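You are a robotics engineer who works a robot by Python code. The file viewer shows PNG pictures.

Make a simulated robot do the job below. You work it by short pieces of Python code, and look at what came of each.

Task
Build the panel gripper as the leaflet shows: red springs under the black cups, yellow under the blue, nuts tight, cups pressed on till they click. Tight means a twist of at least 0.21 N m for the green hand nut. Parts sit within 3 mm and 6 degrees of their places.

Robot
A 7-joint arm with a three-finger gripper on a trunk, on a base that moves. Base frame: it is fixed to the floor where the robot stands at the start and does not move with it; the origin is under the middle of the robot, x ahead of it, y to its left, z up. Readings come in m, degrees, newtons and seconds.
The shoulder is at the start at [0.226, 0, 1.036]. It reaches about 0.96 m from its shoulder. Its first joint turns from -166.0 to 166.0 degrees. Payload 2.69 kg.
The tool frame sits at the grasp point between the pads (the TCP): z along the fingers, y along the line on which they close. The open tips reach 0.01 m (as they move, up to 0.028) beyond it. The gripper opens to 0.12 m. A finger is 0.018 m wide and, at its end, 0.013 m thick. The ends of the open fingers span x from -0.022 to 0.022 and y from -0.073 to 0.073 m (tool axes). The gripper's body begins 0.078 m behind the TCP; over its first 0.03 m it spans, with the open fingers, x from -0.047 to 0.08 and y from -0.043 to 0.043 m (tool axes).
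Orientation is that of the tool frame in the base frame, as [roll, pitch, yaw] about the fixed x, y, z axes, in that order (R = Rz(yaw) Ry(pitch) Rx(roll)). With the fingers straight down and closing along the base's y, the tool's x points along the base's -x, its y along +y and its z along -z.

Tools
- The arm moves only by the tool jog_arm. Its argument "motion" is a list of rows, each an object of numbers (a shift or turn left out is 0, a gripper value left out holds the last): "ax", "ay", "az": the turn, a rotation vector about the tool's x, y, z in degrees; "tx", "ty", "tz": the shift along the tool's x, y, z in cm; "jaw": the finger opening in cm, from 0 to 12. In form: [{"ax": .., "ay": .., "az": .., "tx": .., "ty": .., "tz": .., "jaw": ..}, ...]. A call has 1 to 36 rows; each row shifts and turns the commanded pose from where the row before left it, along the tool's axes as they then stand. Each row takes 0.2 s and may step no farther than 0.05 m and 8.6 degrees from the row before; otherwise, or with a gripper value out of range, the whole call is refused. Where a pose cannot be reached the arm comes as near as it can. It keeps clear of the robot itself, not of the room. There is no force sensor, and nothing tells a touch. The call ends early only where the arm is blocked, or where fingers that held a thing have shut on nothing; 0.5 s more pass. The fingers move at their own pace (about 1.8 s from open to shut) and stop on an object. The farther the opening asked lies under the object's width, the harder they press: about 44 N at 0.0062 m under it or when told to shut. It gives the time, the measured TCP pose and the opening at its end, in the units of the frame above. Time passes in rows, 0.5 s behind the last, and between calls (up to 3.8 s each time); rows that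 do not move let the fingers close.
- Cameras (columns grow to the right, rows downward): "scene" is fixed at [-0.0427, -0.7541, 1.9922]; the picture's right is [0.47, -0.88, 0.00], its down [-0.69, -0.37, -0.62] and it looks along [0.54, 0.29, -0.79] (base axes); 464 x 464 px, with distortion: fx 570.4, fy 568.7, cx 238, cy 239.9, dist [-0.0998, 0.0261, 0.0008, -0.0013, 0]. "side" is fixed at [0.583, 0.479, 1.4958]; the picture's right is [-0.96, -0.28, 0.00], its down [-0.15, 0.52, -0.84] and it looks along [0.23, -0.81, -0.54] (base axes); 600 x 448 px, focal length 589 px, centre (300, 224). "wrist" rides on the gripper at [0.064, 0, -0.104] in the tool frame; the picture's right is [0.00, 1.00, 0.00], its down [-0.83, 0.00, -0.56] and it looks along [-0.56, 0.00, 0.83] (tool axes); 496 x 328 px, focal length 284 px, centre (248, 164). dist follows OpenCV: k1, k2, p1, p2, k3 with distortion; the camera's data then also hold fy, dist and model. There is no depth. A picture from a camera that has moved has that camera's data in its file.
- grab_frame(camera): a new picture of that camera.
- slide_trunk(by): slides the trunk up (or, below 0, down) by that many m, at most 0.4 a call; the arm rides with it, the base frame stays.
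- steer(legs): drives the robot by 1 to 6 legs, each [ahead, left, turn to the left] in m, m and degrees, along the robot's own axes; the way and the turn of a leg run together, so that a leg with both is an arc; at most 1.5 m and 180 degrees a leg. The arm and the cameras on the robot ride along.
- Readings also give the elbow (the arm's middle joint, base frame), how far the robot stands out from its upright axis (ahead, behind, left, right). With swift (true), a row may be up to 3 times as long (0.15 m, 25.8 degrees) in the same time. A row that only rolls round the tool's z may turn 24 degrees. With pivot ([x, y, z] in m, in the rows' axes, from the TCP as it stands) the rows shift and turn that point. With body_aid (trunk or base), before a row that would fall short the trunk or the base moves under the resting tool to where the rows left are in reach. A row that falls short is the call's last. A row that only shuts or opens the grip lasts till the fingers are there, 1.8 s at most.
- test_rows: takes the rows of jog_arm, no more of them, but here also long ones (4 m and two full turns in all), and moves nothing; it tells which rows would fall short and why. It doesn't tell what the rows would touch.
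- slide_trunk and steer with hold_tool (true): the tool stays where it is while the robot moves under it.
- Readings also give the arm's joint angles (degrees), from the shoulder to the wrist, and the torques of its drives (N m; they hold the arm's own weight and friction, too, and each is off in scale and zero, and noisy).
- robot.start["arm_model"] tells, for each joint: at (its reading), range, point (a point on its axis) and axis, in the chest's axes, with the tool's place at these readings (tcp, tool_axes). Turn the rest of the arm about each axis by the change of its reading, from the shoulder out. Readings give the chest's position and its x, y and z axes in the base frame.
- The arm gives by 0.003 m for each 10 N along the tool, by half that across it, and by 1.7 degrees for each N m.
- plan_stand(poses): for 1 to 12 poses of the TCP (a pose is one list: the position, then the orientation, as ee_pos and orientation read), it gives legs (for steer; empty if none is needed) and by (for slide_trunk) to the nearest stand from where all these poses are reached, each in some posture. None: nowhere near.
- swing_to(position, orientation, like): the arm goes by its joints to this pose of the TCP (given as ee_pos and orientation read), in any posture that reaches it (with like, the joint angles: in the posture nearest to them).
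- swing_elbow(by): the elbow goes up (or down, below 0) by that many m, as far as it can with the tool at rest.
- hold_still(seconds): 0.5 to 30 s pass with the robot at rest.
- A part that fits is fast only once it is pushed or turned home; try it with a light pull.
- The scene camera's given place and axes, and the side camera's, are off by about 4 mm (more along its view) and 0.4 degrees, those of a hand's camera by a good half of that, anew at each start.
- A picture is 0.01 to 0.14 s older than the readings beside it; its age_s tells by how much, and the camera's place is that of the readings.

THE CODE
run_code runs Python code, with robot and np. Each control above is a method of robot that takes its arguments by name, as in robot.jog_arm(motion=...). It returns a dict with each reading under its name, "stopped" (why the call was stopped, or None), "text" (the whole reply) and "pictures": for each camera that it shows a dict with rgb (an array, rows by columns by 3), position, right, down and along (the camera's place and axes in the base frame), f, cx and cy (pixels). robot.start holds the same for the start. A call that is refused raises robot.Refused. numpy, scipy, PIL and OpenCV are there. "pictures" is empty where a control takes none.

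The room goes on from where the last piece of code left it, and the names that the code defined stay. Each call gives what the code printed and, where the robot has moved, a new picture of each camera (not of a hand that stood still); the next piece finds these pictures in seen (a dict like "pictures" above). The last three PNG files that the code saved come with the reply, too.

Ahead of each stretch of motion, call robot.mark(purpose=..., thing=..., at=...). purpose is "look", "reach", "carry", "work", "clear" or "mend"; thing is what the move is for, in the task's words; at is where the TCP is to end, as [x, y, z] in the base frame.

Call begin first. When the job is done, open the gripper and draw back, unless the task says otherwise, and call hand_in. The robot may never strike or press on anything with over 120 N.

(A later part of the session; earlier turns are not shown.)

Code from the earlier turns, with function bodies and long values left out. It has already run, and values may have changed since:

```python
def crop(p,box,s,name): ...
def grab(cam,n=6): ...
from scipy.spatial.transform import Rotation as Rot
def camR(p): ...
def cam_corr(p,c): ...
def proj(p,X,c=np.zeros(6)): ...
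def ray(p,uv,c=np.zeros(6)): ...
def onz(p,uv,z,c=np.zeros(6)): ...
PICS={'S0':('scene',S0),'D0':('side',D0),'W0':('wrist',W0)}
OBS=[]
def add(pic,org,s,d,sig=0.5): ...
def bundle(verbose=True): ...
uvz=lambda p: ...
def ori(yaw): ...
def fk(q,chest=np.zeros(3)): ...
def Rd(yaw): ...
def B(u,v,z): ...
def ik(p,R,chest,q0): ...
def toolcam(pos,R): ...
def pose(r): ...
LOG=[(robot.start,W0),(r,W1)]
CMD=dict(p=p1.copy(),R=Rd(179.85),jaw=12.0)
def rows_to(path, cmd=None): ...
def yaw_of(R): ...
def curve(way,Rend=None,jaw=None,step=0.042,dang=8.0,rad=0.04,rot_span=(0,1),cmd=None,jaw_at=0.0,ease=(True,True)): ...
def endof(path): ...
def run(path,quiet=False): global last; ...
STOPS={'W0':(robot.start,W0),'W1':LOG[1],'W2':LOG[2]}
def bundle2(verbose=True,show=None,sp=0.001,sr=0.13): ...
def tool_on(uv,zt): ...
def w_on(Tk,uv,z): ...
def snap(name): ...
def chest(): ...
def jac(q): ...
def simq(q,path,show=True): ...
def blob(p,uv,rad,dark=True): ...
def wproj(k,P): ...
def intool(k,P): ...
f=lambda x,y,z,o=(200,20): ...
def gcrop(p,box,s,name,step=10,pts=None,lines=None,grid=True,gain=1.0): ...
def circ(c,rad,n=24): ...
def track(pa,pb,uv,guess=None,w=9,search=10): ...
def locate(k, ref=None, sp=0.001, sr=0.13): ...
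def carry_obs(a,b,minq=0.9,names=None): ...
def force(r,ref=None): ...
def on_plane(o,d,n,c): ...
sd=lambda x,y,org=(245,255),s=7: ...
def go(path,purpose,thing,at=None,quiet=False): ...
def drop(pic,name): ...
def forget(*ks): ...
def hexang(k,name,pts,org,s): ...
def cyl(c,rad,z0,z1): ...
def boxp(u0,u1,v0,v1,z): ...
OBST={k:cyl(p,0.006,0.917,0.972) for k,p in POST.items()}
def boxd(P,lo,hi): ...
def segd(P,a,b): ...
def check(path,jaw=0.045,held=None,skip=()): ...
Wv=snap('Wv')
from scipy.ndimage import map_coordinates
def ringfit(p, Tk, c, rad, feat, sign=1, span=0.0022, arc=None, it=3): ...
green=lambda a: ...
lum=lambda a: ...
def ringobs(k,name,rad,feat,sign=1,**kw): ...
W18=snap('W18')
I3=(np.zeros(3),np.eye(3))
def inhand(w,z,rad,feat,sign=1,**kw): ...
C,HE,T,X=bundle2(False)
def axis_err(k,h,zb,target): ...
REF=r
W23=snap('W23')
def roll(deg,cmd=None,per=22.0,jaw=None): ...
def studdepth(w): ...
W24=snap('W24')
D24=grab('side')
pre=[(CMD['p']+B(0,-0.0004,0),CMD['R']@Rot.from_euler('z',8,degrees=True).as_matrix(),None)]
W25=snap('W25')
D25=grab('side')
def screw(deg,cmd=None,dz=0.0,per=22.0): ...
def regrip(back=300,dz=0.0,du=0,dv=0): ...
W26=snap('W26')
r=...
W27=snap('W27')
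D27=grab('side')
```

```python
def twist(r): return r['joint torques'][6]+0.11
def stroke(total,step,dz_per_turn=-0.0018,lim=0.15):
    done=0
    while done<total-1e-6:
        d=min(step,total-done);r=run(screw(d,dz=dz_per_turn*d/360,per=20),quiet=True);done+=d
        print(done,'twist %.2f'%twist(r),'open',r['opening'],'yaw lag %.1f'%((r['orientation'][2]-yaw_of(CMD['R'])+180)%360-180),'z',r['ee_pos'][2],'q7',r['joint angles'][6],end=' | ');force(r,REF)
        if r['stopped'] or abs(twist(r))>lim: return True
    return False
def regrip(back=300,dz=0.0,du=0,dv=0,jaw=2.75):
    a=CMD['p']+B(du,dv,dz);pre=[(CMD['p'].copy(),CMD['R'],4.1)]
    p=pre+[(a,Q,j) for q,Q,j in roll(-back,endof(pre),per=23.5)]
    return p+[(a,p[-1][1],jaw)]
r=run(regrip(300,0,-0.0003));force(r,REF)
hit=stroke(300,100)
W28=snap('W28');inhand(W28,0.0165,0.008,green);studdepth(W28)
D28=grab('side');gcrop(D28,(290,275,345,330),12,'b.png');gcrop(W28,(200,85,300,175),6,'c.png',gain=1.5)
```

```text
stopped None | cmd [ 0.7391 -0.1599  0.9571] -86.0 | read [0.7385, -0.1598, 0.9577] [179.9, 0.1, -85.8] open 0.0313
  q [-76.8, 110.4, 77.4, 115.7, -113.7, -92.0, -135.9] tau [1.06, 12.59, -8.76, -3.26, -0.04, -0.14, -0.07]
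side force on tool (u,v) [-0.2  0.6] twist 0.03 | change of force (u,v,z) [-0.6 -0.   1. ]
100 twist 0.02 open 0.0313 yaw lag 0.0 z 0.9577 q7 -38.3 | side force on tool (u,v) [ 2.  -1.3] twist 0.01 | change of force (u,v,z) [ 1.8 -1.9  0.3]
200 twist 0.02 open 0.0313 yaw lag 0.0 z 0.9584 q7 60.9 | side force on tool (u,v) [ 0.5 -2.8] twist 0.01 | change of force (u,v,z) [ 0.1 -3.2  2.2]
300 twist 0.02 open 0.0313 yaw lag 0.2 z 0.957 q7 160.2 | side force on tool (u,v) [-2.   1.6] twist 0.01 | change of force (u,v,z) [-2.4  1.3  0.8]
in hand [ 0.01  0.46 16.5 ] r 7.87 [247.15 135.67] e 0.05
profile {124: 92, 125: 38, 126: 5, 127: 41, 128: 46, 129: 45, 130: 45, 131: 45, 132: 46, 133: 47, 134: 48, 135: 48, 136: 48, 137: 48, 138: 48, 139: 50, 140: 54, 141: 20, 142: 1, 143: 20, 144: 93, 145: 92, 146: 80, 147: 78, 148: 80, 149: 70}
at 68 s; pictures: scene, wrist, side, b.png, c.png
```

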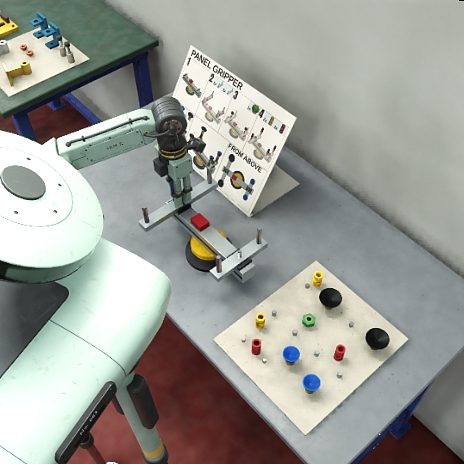

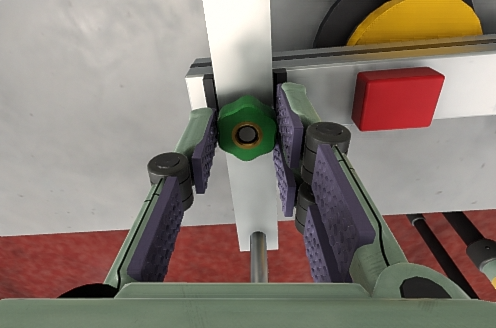

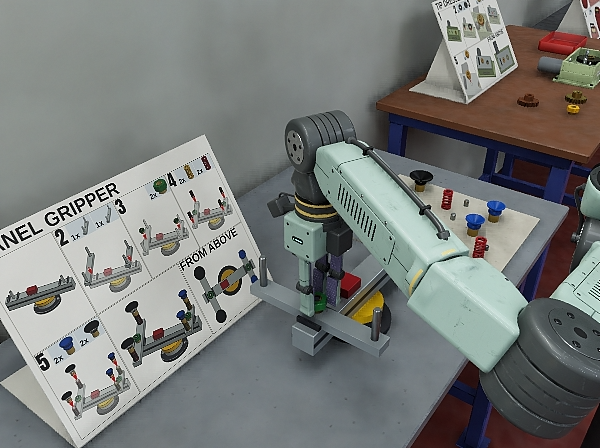

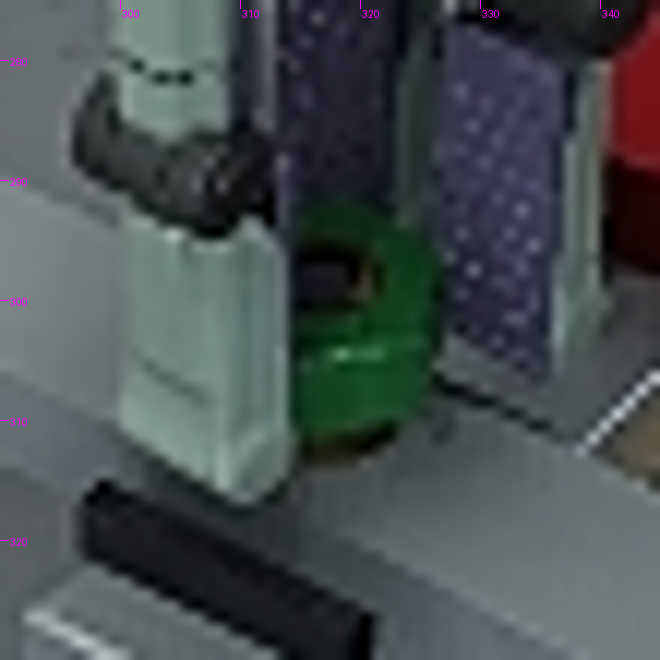

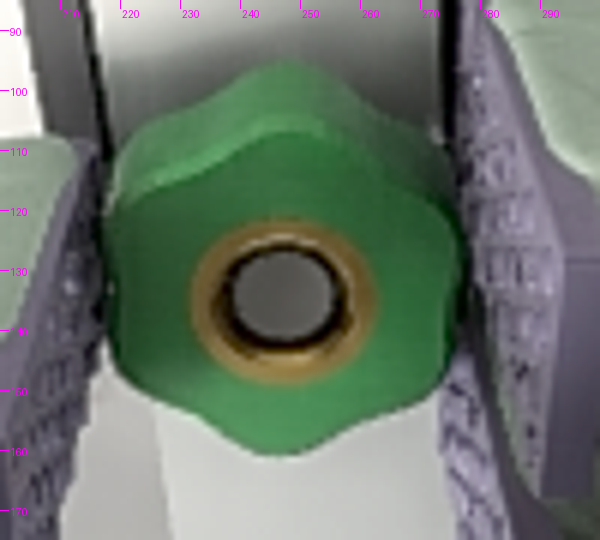

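```python
r=run(regrip(300));force(r,REF)
hit=stroke(300,50,lim=0.12)
W29=snap('W29');inhand(W29,0.0165,0.008,green);studdepth(W29)
D29=grab('side');gcrop(D29,(290,275,345,330),12,'b.png');gcrop(W29,(200,85,300,175),6,'c.png',gain=1.5)
```

```text
stopped None | cmd [ 0.7391 -0.1599  0.9556] -86.0 | read [0.7383, -0.1605, 0.9573] [-180.0, 0.0, -85.8] open 0.0307
  q [-76.9, 111.1, 78.1, 115.9, -114.1, -91.0, -135.7] tau [1.02, 13.52, -8.55, -3.33, 0.0, -0.21, -0.13]
side force on tool (u,v) [-0.   0.4] twist -0.03 | change of force (u,v,z) [-0.3 -0.3  0.3]
50 twist 0.03 open 0.0307 yaw lag 0.0 z 0.9571 q7 -88.5 | side force on tool (u,v) [4. 0.] twist 0.02 | change of force (u,v,z) [ 3.6 -0.4  0.2]
100 twist 0.10 open 0.0307 yaw lag -0.1 z 0.9564 q7 -38.9 | side force on tool (u,v) [ 2.8 -2. ] twist 0.09 | change of force (u,v,z) [ 2.4 -2.3  2.8]
150 twist 0.04 open 0.0307 yaw lag -0.2 z 0.9562 q7 11.6 | side force on tool (u,v) [-0.4 -3.2] twist 0.03 | change of force (u,v,z) [-0.6 -3.6  2.6]
200 twist 0.05 open 0.0307 yaw lag 0.1 z 0.9563 q7 61.1 | side force on tool (u,v) [-2.  -2.1] twist 0.04 | change of force (u,v,z) [-2.3 -2.4 -0.5]
250 twist 0.06 open 0.0307 yaw lag 0.0 z 0.9561 q7 111.6 | side force on tool (u,v) [-2.8 -1.9] twist 0.05 | change of force (u,v,z) [-3.  -2.3  3. ]
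300 twist -0.03 open 0.0307 yaw lag 0.3 z 0.9548 q7 160.5 | side force on tool (u,v) [0.2 0. ] twist -0.04 | change of force (u,v,z) [-0.  -0.4  2.8]
in hand [-0.64  0.52 16.5 ] r 7.89 [247.27 136.83] e 0.05
profile {124: 51, 125: 51, 126: 17, 127: 3, 128: 1, 129: 30, 130: 63, 131: 56, 132: 54, 133: 54, 134: 54, 135: 53, 136: 52, 137: 52, 138: 53, 139: 55, 140: 57, 141: 58, 142: 61, 143: 51, 144: 11, 145: 51, 146: 83, 147: 78, 148: 76, 149: 78}
at 79 s; pictures: scene, wrist, side, b.png, c.png
```

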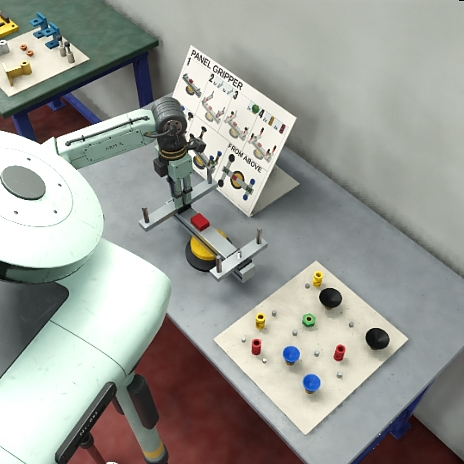

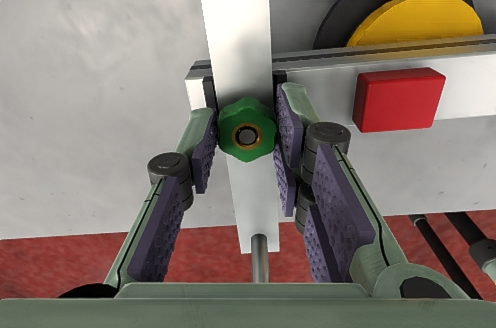

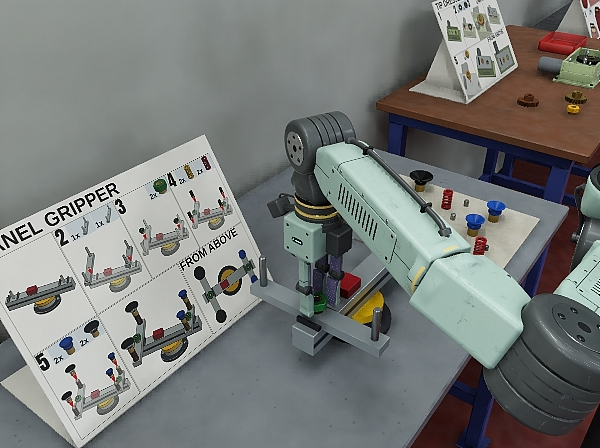

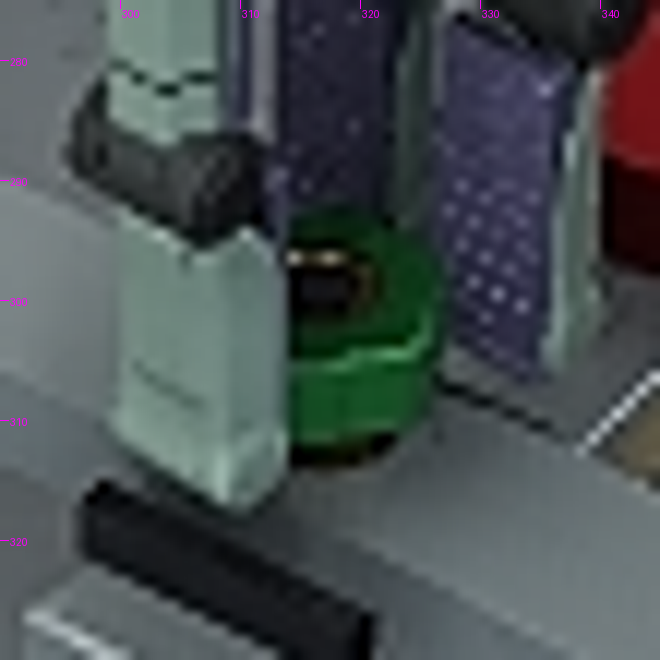

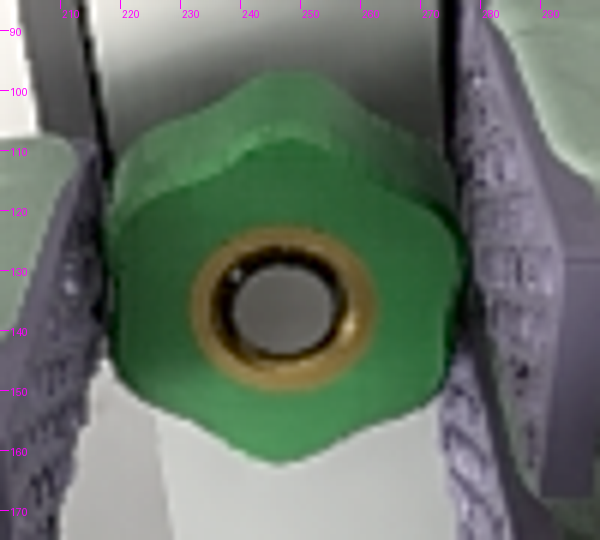

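```python
def hexin(w,z=0.0165):
    c,rr,uv,e=ringfit(w,I3,[0,0,z],0.008,green)
    F=green(w['rgb'].astype(float));ang=np.radians(np.arange(125,236,2.0));rs=np.linspace(0.012,0.019,71)
    P=c+rs[None,:,None]*np.stack([np.cos(ang),np.sin(ang),0*ang],1)[:,None,:];uv=proj(HE,P)
    val=map_coordinates(F,[uv[...,1]-.5,uv[...,0]-.5],order=1);R=rs[(-np.gradient(val,axis=1)).argmax(1)]
    A=np.stack([np.cos(6*ang),np.sin(6*ang),1+0*ang,np.cos(ang),np.sin(ang)],1);x=np.linalg.lstsq(A,R,rcond=None)[0]
    return np.degrees(np.arctan2(x[1],x[0]))/6
print([round(hexin(w),1) for w in (W18,W23,W25,W26,W27,W28,W29)])
def stroke(total,step,dz_per_turn=-0.0015,lim=0.15):
    done=0;h0=hexin(LOG[-1][1])
    while done<total-1e-6:
        d=min(step,total-done);r=run(screw(d,dz=dz_per_turn*d/360,per=20),quiet=True);done+=d;hx=hexin(LOG[-1][1])
        print(done,'twist %.2f'%twist(r),'hex %.1f'%hx,'open',r['opening'],'lag %.1f'%((r['orientation'][2]-yaw_of(CMD['R'])+180)%360-180),'z',r['ee_pos'][2],'q7',r['joint angles'][6],end=' | ');force(r,REF)
        if r['stopped'] or abs(twist(r))>lim or abs(hx-h0)>5: return True
    return False
r=run(regrip(300));force(r,REF)
hit=stroke(300,40,lim=0.14)
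W30=snap('W30');inhand(W30,0.0165,0.008,green);studdepth(W30)
D30=grab('side');gcrop(D30,(245,255,400,385),7,'b.png');gcrop(W30,(200,85,300,175),6,'c.png',gain=1.5)
```

```text
[np.float64(2.5), np.float64(1.5), np.float64(2.1), np.float64(3.0), np.float64(2.3), np.float64(2.0), np.float64(2.0)]
stopped None | cmd [ 0.7391 -0.1599  0.9541] -86.0 | read [0.7381, -0.1595, 0.9545] [180.0, 0.1, -85.7] open 0.0313
  q [-76.7, 109.7, 77.7, 116.1, -113.0, -91.9, -136.3] tau [1.47, 12.95, -8.67, -3.31, 0.0, -0.26, -0.15]
side force on tool (u,v) [0.2 0.3] twist -0.05 | change of force (u,v,z) [-0.3 -0.2  0.7]
40 twist 0.08 hex 2.5 open 0.031 lag 0.1 z 0.9543 q7 -98.3 | side force on tool (u,v) [ 2.4 -1.7] twist 0.07 | change of force (u,v,z) [ 2.1 -2.   0.4]
80 twist 0.04 hex 2.4 open 0.031 lag 0.2 z 0.9545 q7 -58.9 | side force on tool (u,v) [ 1.7 -2.4] twist 0.03 | change of force (u,v,z) [ 1.5 -2.8  0.2]
120 twist 0.01 hex 2.6 open 0.031 lag 0.0 z 0.9543 q7 -19.5 | side force on tool (u,v) [ 0.6 -4. ] twist 0.00 | change of force (u,v,z) [ 0.3 -4.4 -0.7]
160 twist 0.02 hex 2.6 open 0.031 lag 0.3 z 0.9525 q7 21.2 | side force on tool (u,v) [-0.3 -4. ] twist 0.01 | change of force (u,v,z) [-0.5 -4.4  2.8]
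200 twist -0.01 hex 3.4 open 0.031 lag 0.3 z 0.9523 q7 60.8 | side force on tool (u,v) [ 0.7 -0.8] twist -0.02 | change of force (u,v,z) [ 0.3 -1.2  2.9]
240 twist 0.22 hex -4.5 open 0.031 lag 0.7 z 0.9534 q7 100.5 | side force on tool (u,v) [ 0.2 -0.1] twist 0.21 | change of force (u,v,z) [-0.2 -0.5  0.3]
in hand [-1.92  0.43 16.5 ] r 8.04 [247.08 139.1 ] e 0.04
profile {124: 89, 125: 115, 126: 113, 127: 110, 128: 51, 129: 58, 130: 38, 131: 16, 132: 66, 133: 107, 134: 99, 135: 97, 136: 96, 137: 95, 138: 95, 139: 96, 140: 97, 141: 98, 142: 99, 143: 100, 144: 101, 145: 103, 146: 85, 147: 79, 148: 104, 149: 110}
at 88 s; pictures: scene, wrist, side, b.png, c.png
```

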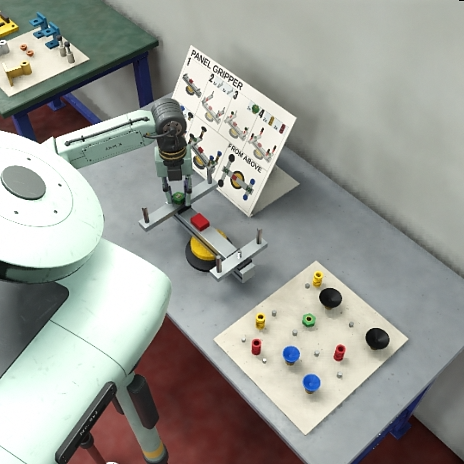

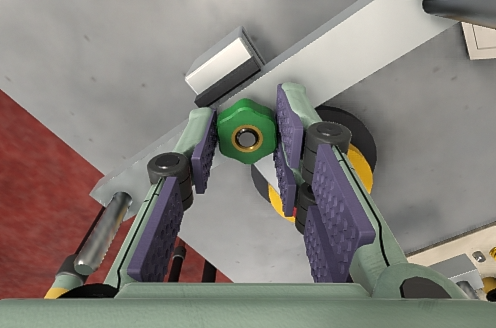

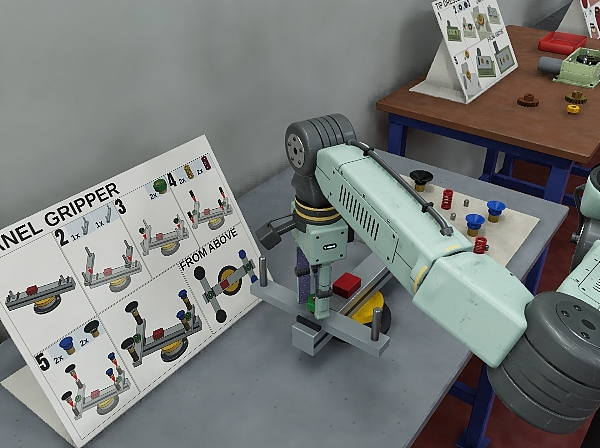

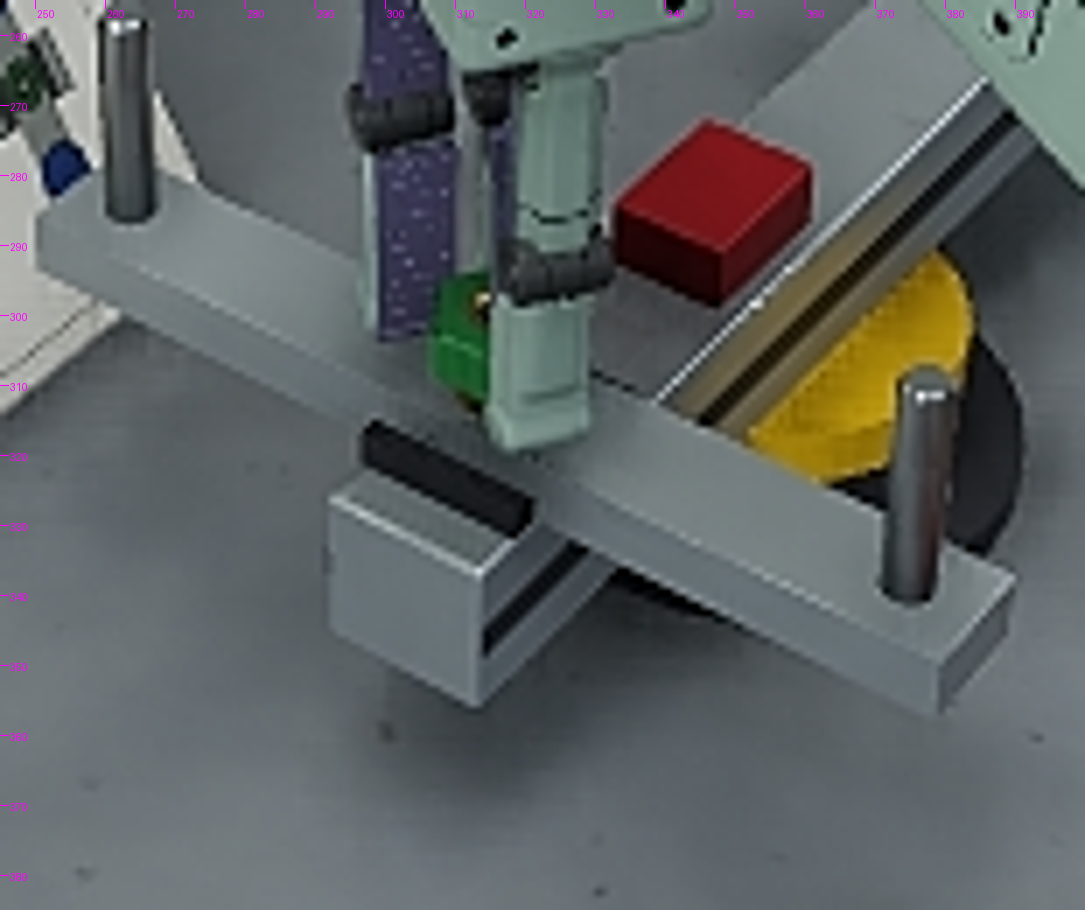

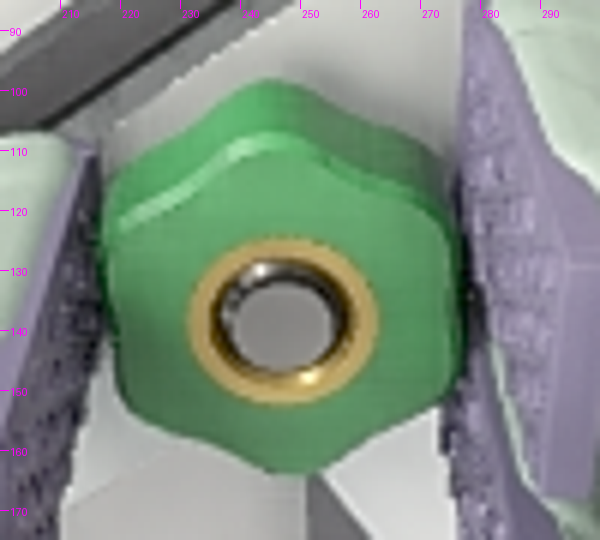

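```python
def snug(d,jaw=None):
    p=([(CMD['p'].copy(),CMD['R'],jaw)] if jaw else [])+screw(d,per=4)
    r=run(p,quiet=True);w=grab('wrist',3)
    print('twist %.2f'%twist(r),'hex %.1f'%hexin(w),'open',r['opening'],'lag %.1f'%((r['orientation'][2]-yaw_of(CMD['R'])+180)%360-180),'q7',r['joint angles'][6],end=' | ');force(r,REF);return w
w=snug(8,2.0);gcrop(w,(200,85,300,175),6,'c.png',gain=1.5)
```

```text
twist 0.40 hex -6.1 open 0.031 lag 1.3 q7 107.7 | side force on tool (u,v) [ 0.2 -0. ] twist 0.39 | change of force (u,v,z) [-0.1 -0.1 -0.5]
at 89 s; pictures: scene, wrist, side, c.png
```

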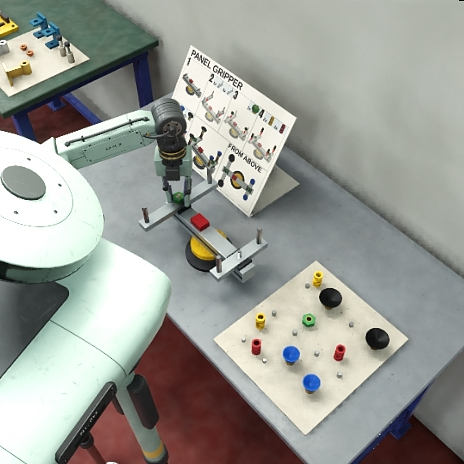

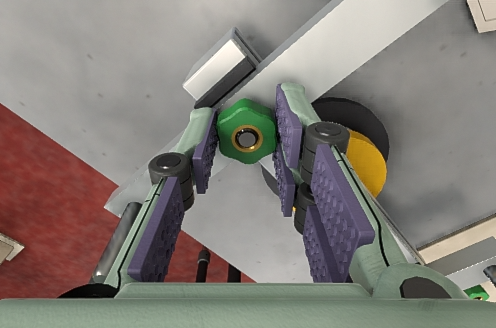

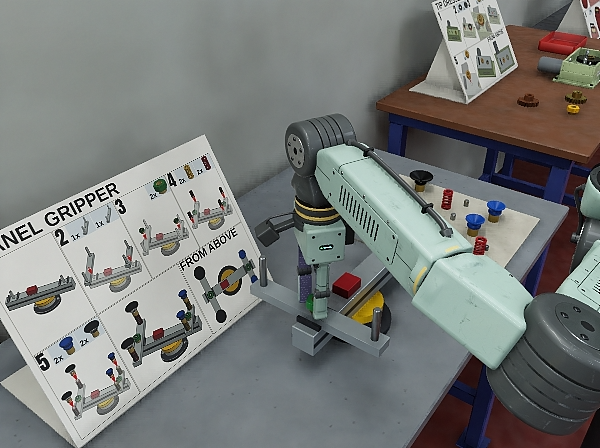

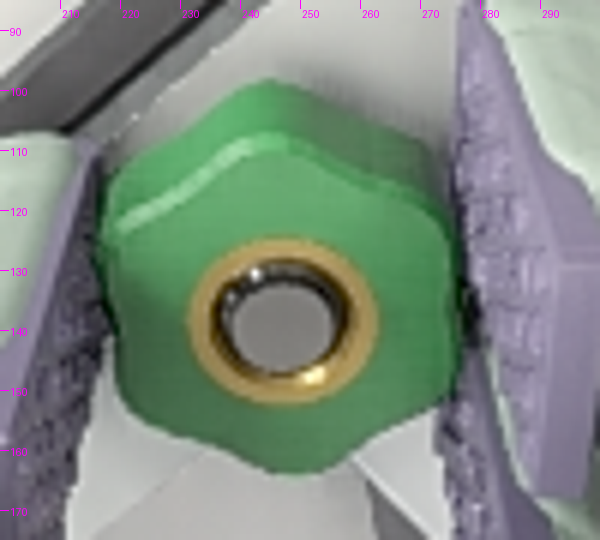

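```python
def hexworld(k,name):
    F=green(PICS[k][1]['rgb'].astype(float));c=X[name];d=c-(T[k][0]+T[k][1]@HE['position']);a0=np.arctan2(d[1],d[0])
    ang=a0+np.radians(np.arange(-62,63,2.0));rs=np.linspace(0.012,0.019,71)
    P=c+rs[None,:,None]*np.stack([np.cos(ang),np.sin(ang),0*ang],1)[:,None,:];uv=wproj(k,P)
    val=map_coordinates(F,[uv[...,1]-.5,uv[...,0]-.5],order=1);R=rs[(-np.gradient(val,axis=1)).argmax(1)]
    A=np.stack([np.cos(6*ang),np.sin(6*ang),1+0*ang,np.cos(ang),np.sin(ang)],1);x=np.linalg.lstsq(A,R,rcond=None)[0]
    return np.degrees(np.arctan2(x[1],x[0]))/6
print([hexworld(k,'n2').round(1) for k in ['W13','W14','W15','Wv']],[hexworld(k,'n1').round(1) for k in ['W14','W15','Wv','W17']])
OBST['n1']=cyl(X['sA'],0.017,0.918,0.939)
pre=[(CMD['p'].copy(),CMD['R'],4.3)]
c=uvz(CMD['p']);n=uvz(X['n2'])
p1_=pre+curve([B(c[0],c[1],0.99)],cmd=endof(pre))
p2_=curve([B(c[0],c[1]-0.02,1.035),B(n[0],n[1],1.02),B(n[0]+0.001,n[1],0.89)],Rd(193),rad=0.07,cmd=endof(p1_),dang=16,rot_span=(0.03,0.9))
check(p1_+p2_,skip=['n1','n2','sA'])
```

```text
[np.float64(13.9), np.float64(15.2), np.float64(13.4), np.float64(13.2)] [np.float64(-3.2), np.float64(-3.1), np.float64(-3.7), np.float64(-2.7)]
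20 rows; q end [   0.  149.  123.  117. -146.  -50.  -90.] elbow [ 0.607 -0.087  1.334] | nearest [(('tips', 'barA'), 6), (('tips', 'k1'), 10), (('tips', 'beam'), 16), (('tips', 'red'), 22), (('tips', 'Bf'), 26)] | arm (134, 'An')
every row is in reach
at 89 s; pictures: scene, wrist, side
```

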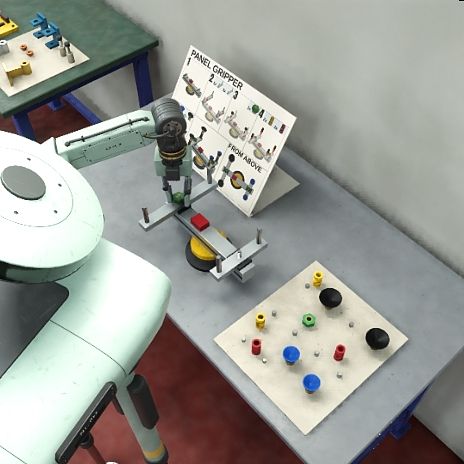

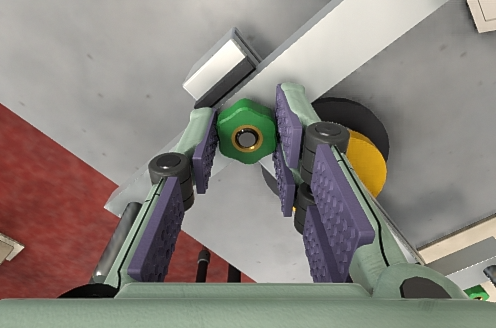

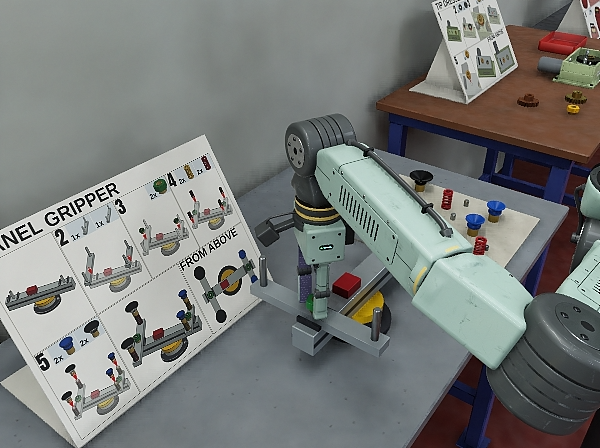

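```python
p2_=curve([B(c[0],c[1]-0.02,1.035),B(n[0],n[1],1.03),B(n[0]+0.001,n[1],0.89)],Rd(195),rad=0.07,cmd=endof(p1_),dang=16,rot_span=(0.03,0.9))
go(p1_,'clear','green hand nut',quiet=True);Wa=snap('Wa')
try:
    r=go(p2_,'reach','second green hand nut',at=X['n2']+[0,0,0.0165])
except robot.Refused as ex:
    print('refused',ex)
    p2_=curve([B(c[0],c[1]-0.02,1.035),B(n[0],n[1],1.03),B(n[0]+0.001,n[1],0.89)],Rd(195),rad=0.07,dang=8.3,rot_span=(0.0,0.97))
    r=run(p2_)
W31=snap('W31');locate('W31');ringobs('W31','n2',0.008,green);locate('W31');print(intool('W31',X['n2']),hexworld('W31','n2'))
gcrop(Wa,(0,0,496,300),2.5,'b.png');gcrop(W31,(0,0,496,300),2.5,'a.png',pts=wproj('W31',[X[k] for k in ['n2','y1','y2','r1','r2','k1','k2','b1','b2']]))
```

```text
refused row 2 steps farther than a row can; nothing moved
stopped None | cmd [ 0.6233 -0.5769  0.89  ] -165.0 | read [0.6248, -0.5779, 0.893] [-179.9, -0.1, -164.8] open 0.0431
  q [-13.0, 106.8, 85.8, 117.4, -106.8, -85.9, -119.7] tau [0.85, 13.19, -8.83, -2.73, 0.14, -0.09, -0.08]
W31 pose uvz [ 0.7867 -0.3233  0.8919] [-179.92   -0.04 -164.81] minus cmd [ 1.1 -0.6  1.9]
W31 n2 [ 1.3 -0.3  0. ] r 7.96 [248.5 110.3] e 0.05
W31 pose uvz [ 0.7857 -0.3234  0.8915] [-179.94   -0.07 -164.81] minus cmd [ 0.1 -0.6  1.5]
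[0.0005 0.0012 0.0468] 13.246158058054592
at 96 s; pictures: scene, wrist, side, b.png, a.png
```

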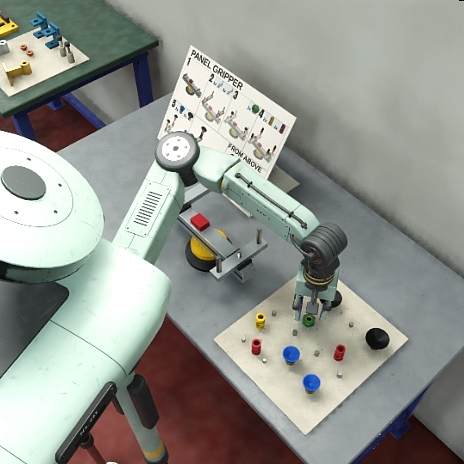

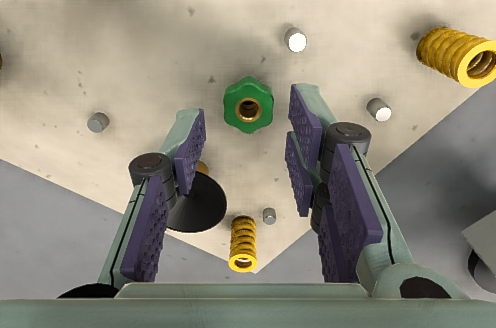

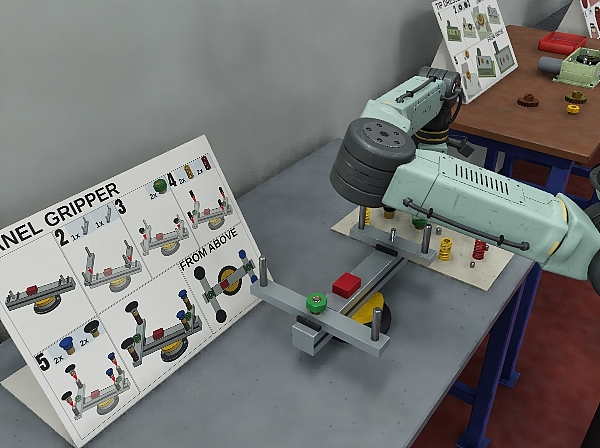

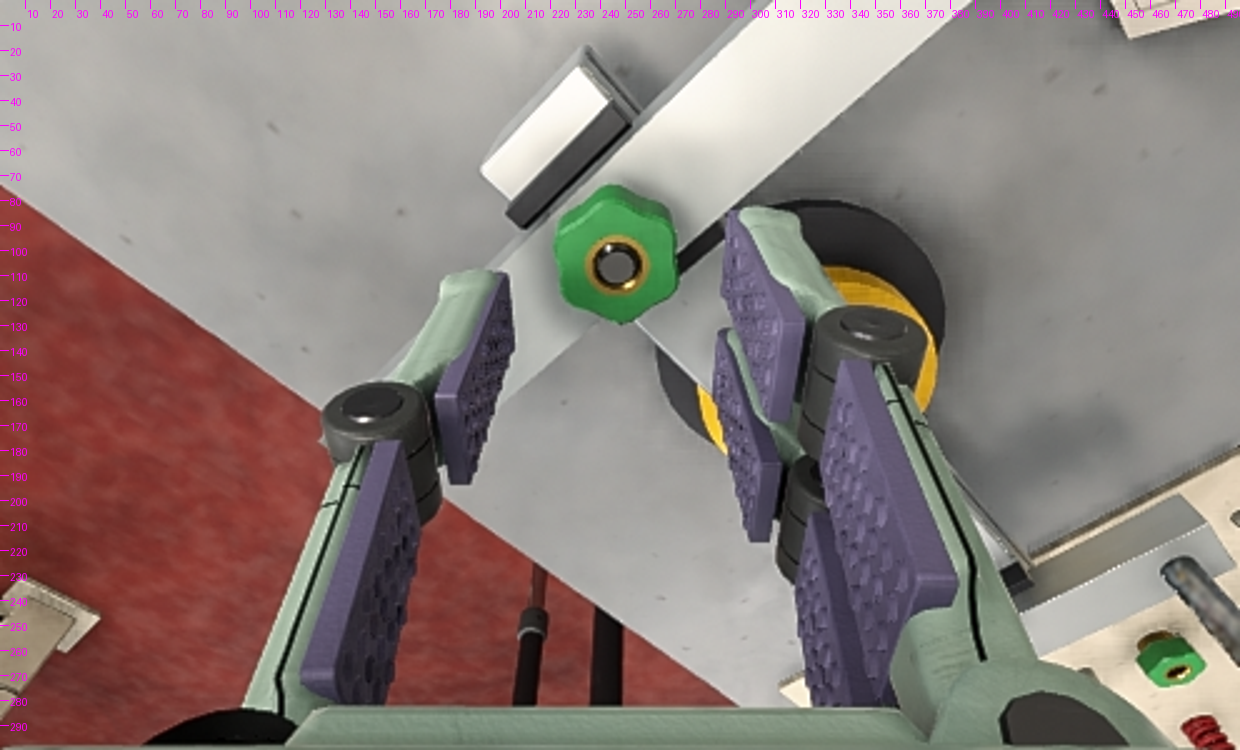

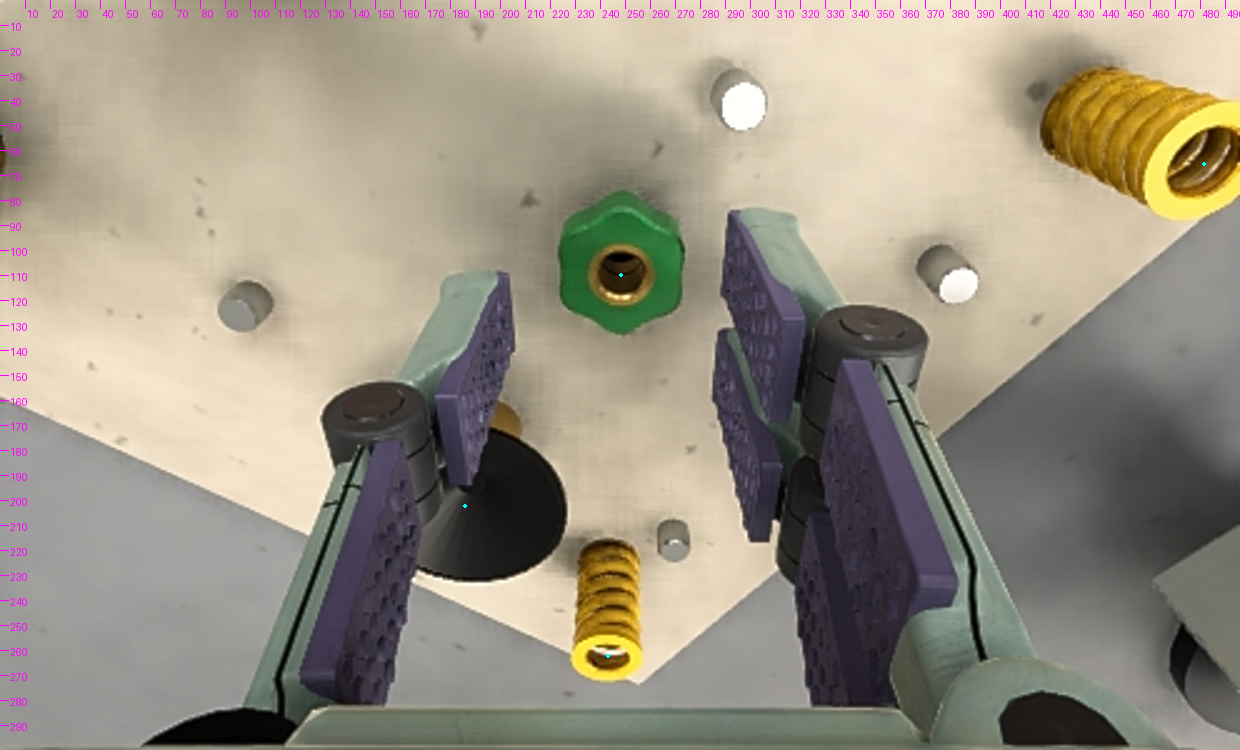

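```python
ringobs('W31','y1',0.0064,lum);ringobs('W31','y2',0.0064,lum);locate('W31')
h=intool('W31',X['n2']);print(h)
tgt=CMD['p']+CMD['R']@np.array([h[0],h[1]-0.0003,h[2]-0.0168])
r=run(curve([tgt],step=0.02)+[(tgt,CMD['R'],2.0)]);force(r)
W32=snap('W32');locate('W32');hn,_=inhand(W32,0.0165,0.008,green);print(hexin(W32))
c=uvz(CMD['p']);s=uvz(X['sB'])
pre=curve([CMD['p']+[0,0,0.025]],step=0.012,ease=(True,False))
tgt=B(s[0]+0.001,s[1]+0.001,0.981)
path=pre+curve([B(c[0],c[1],1.0),B(s[0],s[1]-0.07,1.025),B(s[0]+0.001,s[1]+0.001,1.02),tgt],Rd(252),rad=0.05,cmd=endof(pre),rot_span=(0.2,0.92),ease=(False,True))
check(path,jaw=0.031,held=(0.017,0.038),skip=['n2','sB'])
for k in ['c_np','c_fp','rb_np','rb_fp','rb_nm','rb_fm','pAf','A_fp','c_nm','c_fm','m1','y1','y2']: print(k,proj(HE,(X[k]-tgt)@Rd(252)).round(0),end=' ')
```

```text
W31 y1 [0.3 0.2 0. ] r 6.25 [243.2 262.8] e 0.19
W31 y2 [-0.2 -0.1  0. ] r 6.33 [481.6  65.2] e 0.08
W31 pose uvz [ 0.7858 -0.3233  0.8913] [-179.96   -0.1  -164.85] minus cmd [ 0.2 -0.5  1.3]
[0.0006 0.0012 0.0466]
stopped None | cmd [ 0.6225 -0.5762  0.8602] -165.0 | read [0.6243, -0.5766, 0.8629] [-179.9, 0.0, -164.9] open 0.0313
  q [-12.7, 104.5, 88.9, 118.6, -103.3, -83.9, -120.6] tau [0.98, 13.99, -9.25, -2.12, 0.02, -0.15, -0.12]
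side force on tool (u,v) [0.3 0.4] twist -0.02
W32 pose uvz [ 0.7854 -0.3225  0.8628] [-179.91    0.07 -164.89] minus cmd [ 0.8 -0.2  2.7]
in hand [ 0.46  0.54 16.5 ] r 7.93 [247.3  134.86] e 0.04
1.341269681712575
14 rows; q end [ -52.  113.   69.  127. -121.  -92. -152.] elbow [0.54  0.174 1.188] | nearest [(('tips', 'k1'), 10), (('knuckle', 'k1'), 11), (('knuckle', 'Bf'), 17), (('knuckle', 'Bn'), 18), (('held', 'k1'), 22)] | arm (92, 'Bf')
every row is in reach
c_np [254. 305.] c_fp [222. 304.] rb_np [255. 265.] rb_fp [225. 265.] rb_nm [257. 235.] rb_fm [226. 240.] pAf [127. 356.] A_fp [132. 307.] c_nm [282.  37.] c_fm [222.  33.] m1 [ -3. -75.] y1 [  -2. -210.] y2 [ 353. -169.]
at 98 s; pictures: scene, wrist, side
```

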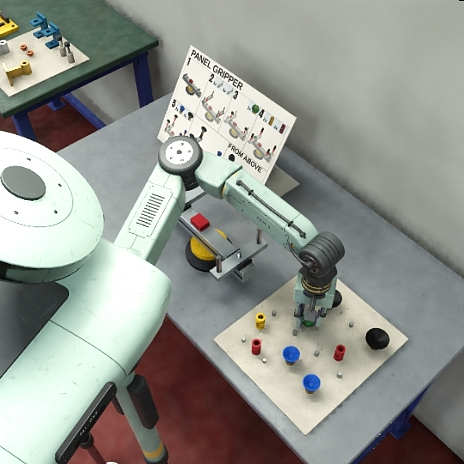

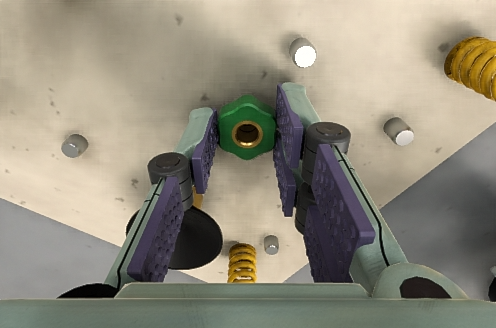

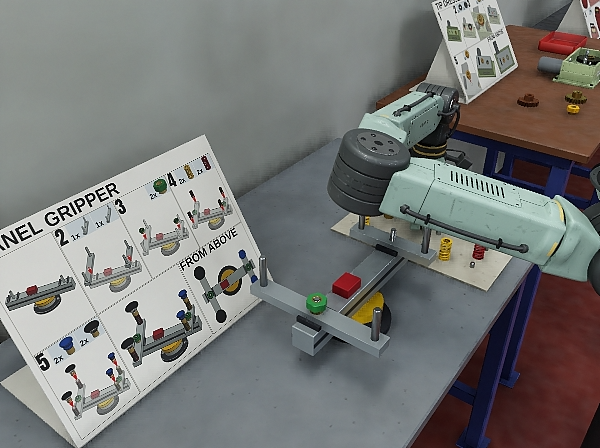

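```python
tgt=B(s[0],s[1]+0.001,0.982)
path=pre+curve([B(c[0],c[1],1.0),B(s[0],s[1]-0.07,1.025),B(s[0],s[1]+0.001,1.02),tgt],Rd(250),rad=0.05,cmd=endof(pre),rot_span=(0.2,0.92),ease=(False,True),step=0.036)
r=go(path,'carry','second green hand nut',at=X['sB']+[0,0,0.022]);force(r);REF=r
W33=snap('W33');locate('W33');hn,_=inhand(W33,0.0175,0.008,green)
gcrop(W33,(170,10,330,170),7,'a.png',pts=wproj('W33',np.r_[[X[k] for k in ['sB','c_nm','c_fm']],circ(X['sB']*[1,1,0]+[0,0,0.917],0.0055)]))
gcrop(Wv,(185,40,305,125),9,'b.png');gcrop(W33,(190,190,300,290),7,'c.png',pts=wproj('W33',[X[k] for k in ['rb_nm','rb_fm','rb_np','rb_fp']]))
```

```text
stopped None | cmd [ 0.6575 -0.374   0.982 ] -110.0 | read [0.6577, -0.3736, 0.9818] [179.9, -0.1, -109.8] open 0.0313
  q [-50.4, 108.9, 67.2, 127.1, -118.9, -95.6, -152.3] tau [1.17, 11.74, -8.15, -4.36, -0.04, -0.24, -0.09]
side force on tool (u,v) [0.5 0.3] twist 0.01
W33 pose uvz [ 0.7464 -0.1206  0.9818] [ 179.87   -0.06 -109.75] minus cmd [-0.4  0.1 -0.2]
in hand [ 0.38 -0.88 17.5 ] r 6.81 [244.45 134.05] e 0.22
at 101 s; pictures: scene, wrist, side, a.png, b.png, c.png
```

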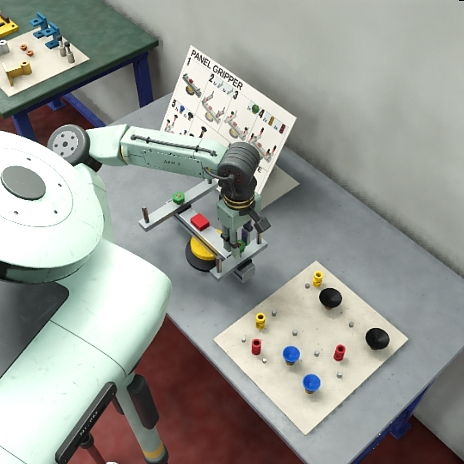

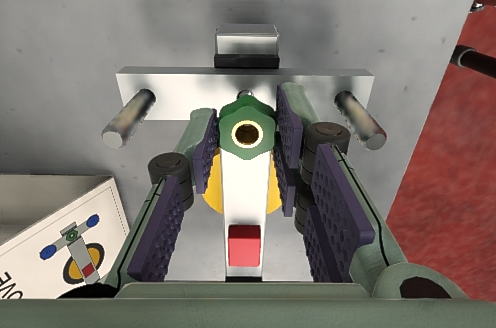

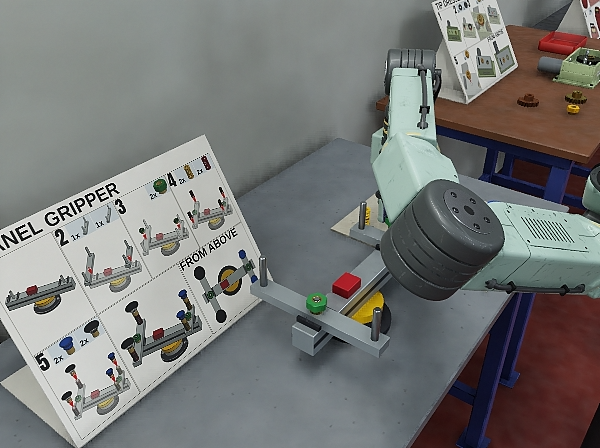

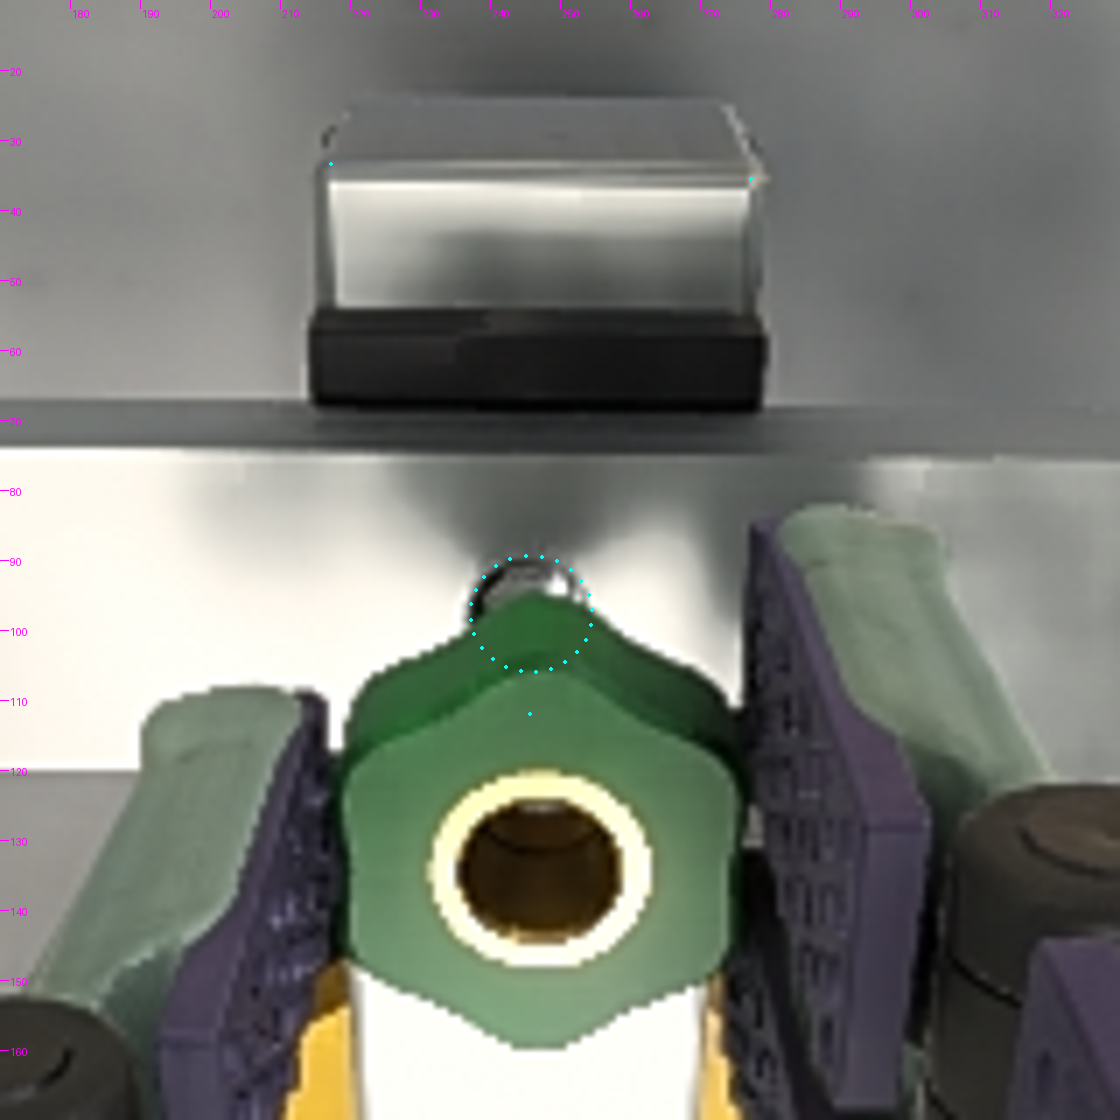

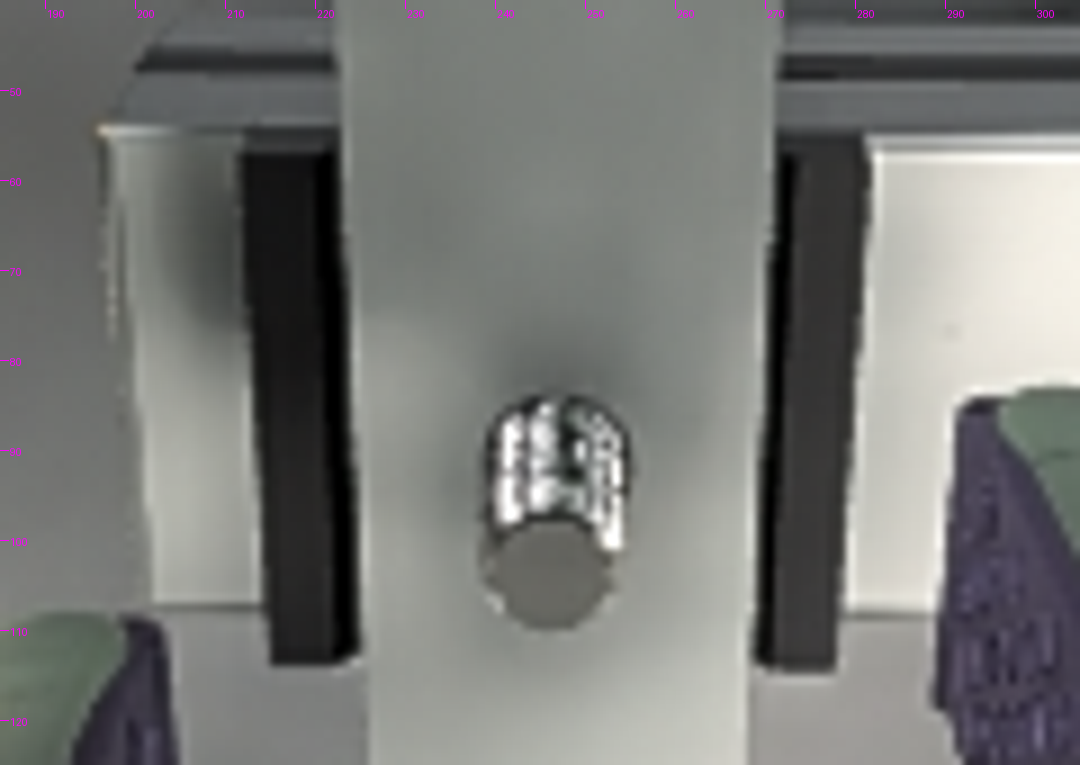

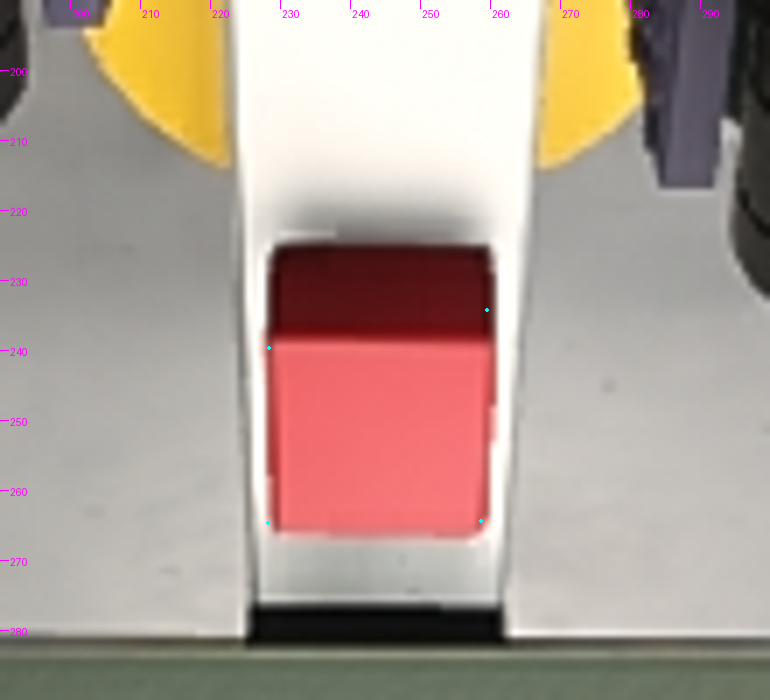

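```python
drop('Wv','rb_nm');drop('Wv','sB')
add('Wv',(185,40),9,dict(rBn=(240,153),rBf=(271,663),sB=(549,575)));add('W33',(170,10),7,dict(rBn=(768,333),rBf=(309,328)))
add('W33',(190,190),7,dict(rb_fm=(267,339),rb_nm=(495,340)))
add('W14',(170,40),7,dict(rBn=(280,146)));add('W16',(80,60),5,dict(rBn=(598,118)))
for k in list(STOPS):
    if not any(o[0]==k for o in OBS): forget(k)
forget('W21','W22','W23','W7','W15')
gcrop(W33,(90,55,170,160),8,'a.png');gcrop(W33,(325,55,405,160),8,'b.png');gcrop(Wv,(215,150,280,230),8,'c.png')
```

```text
at 101 s; pictures: a.png, b.png, c.png
```

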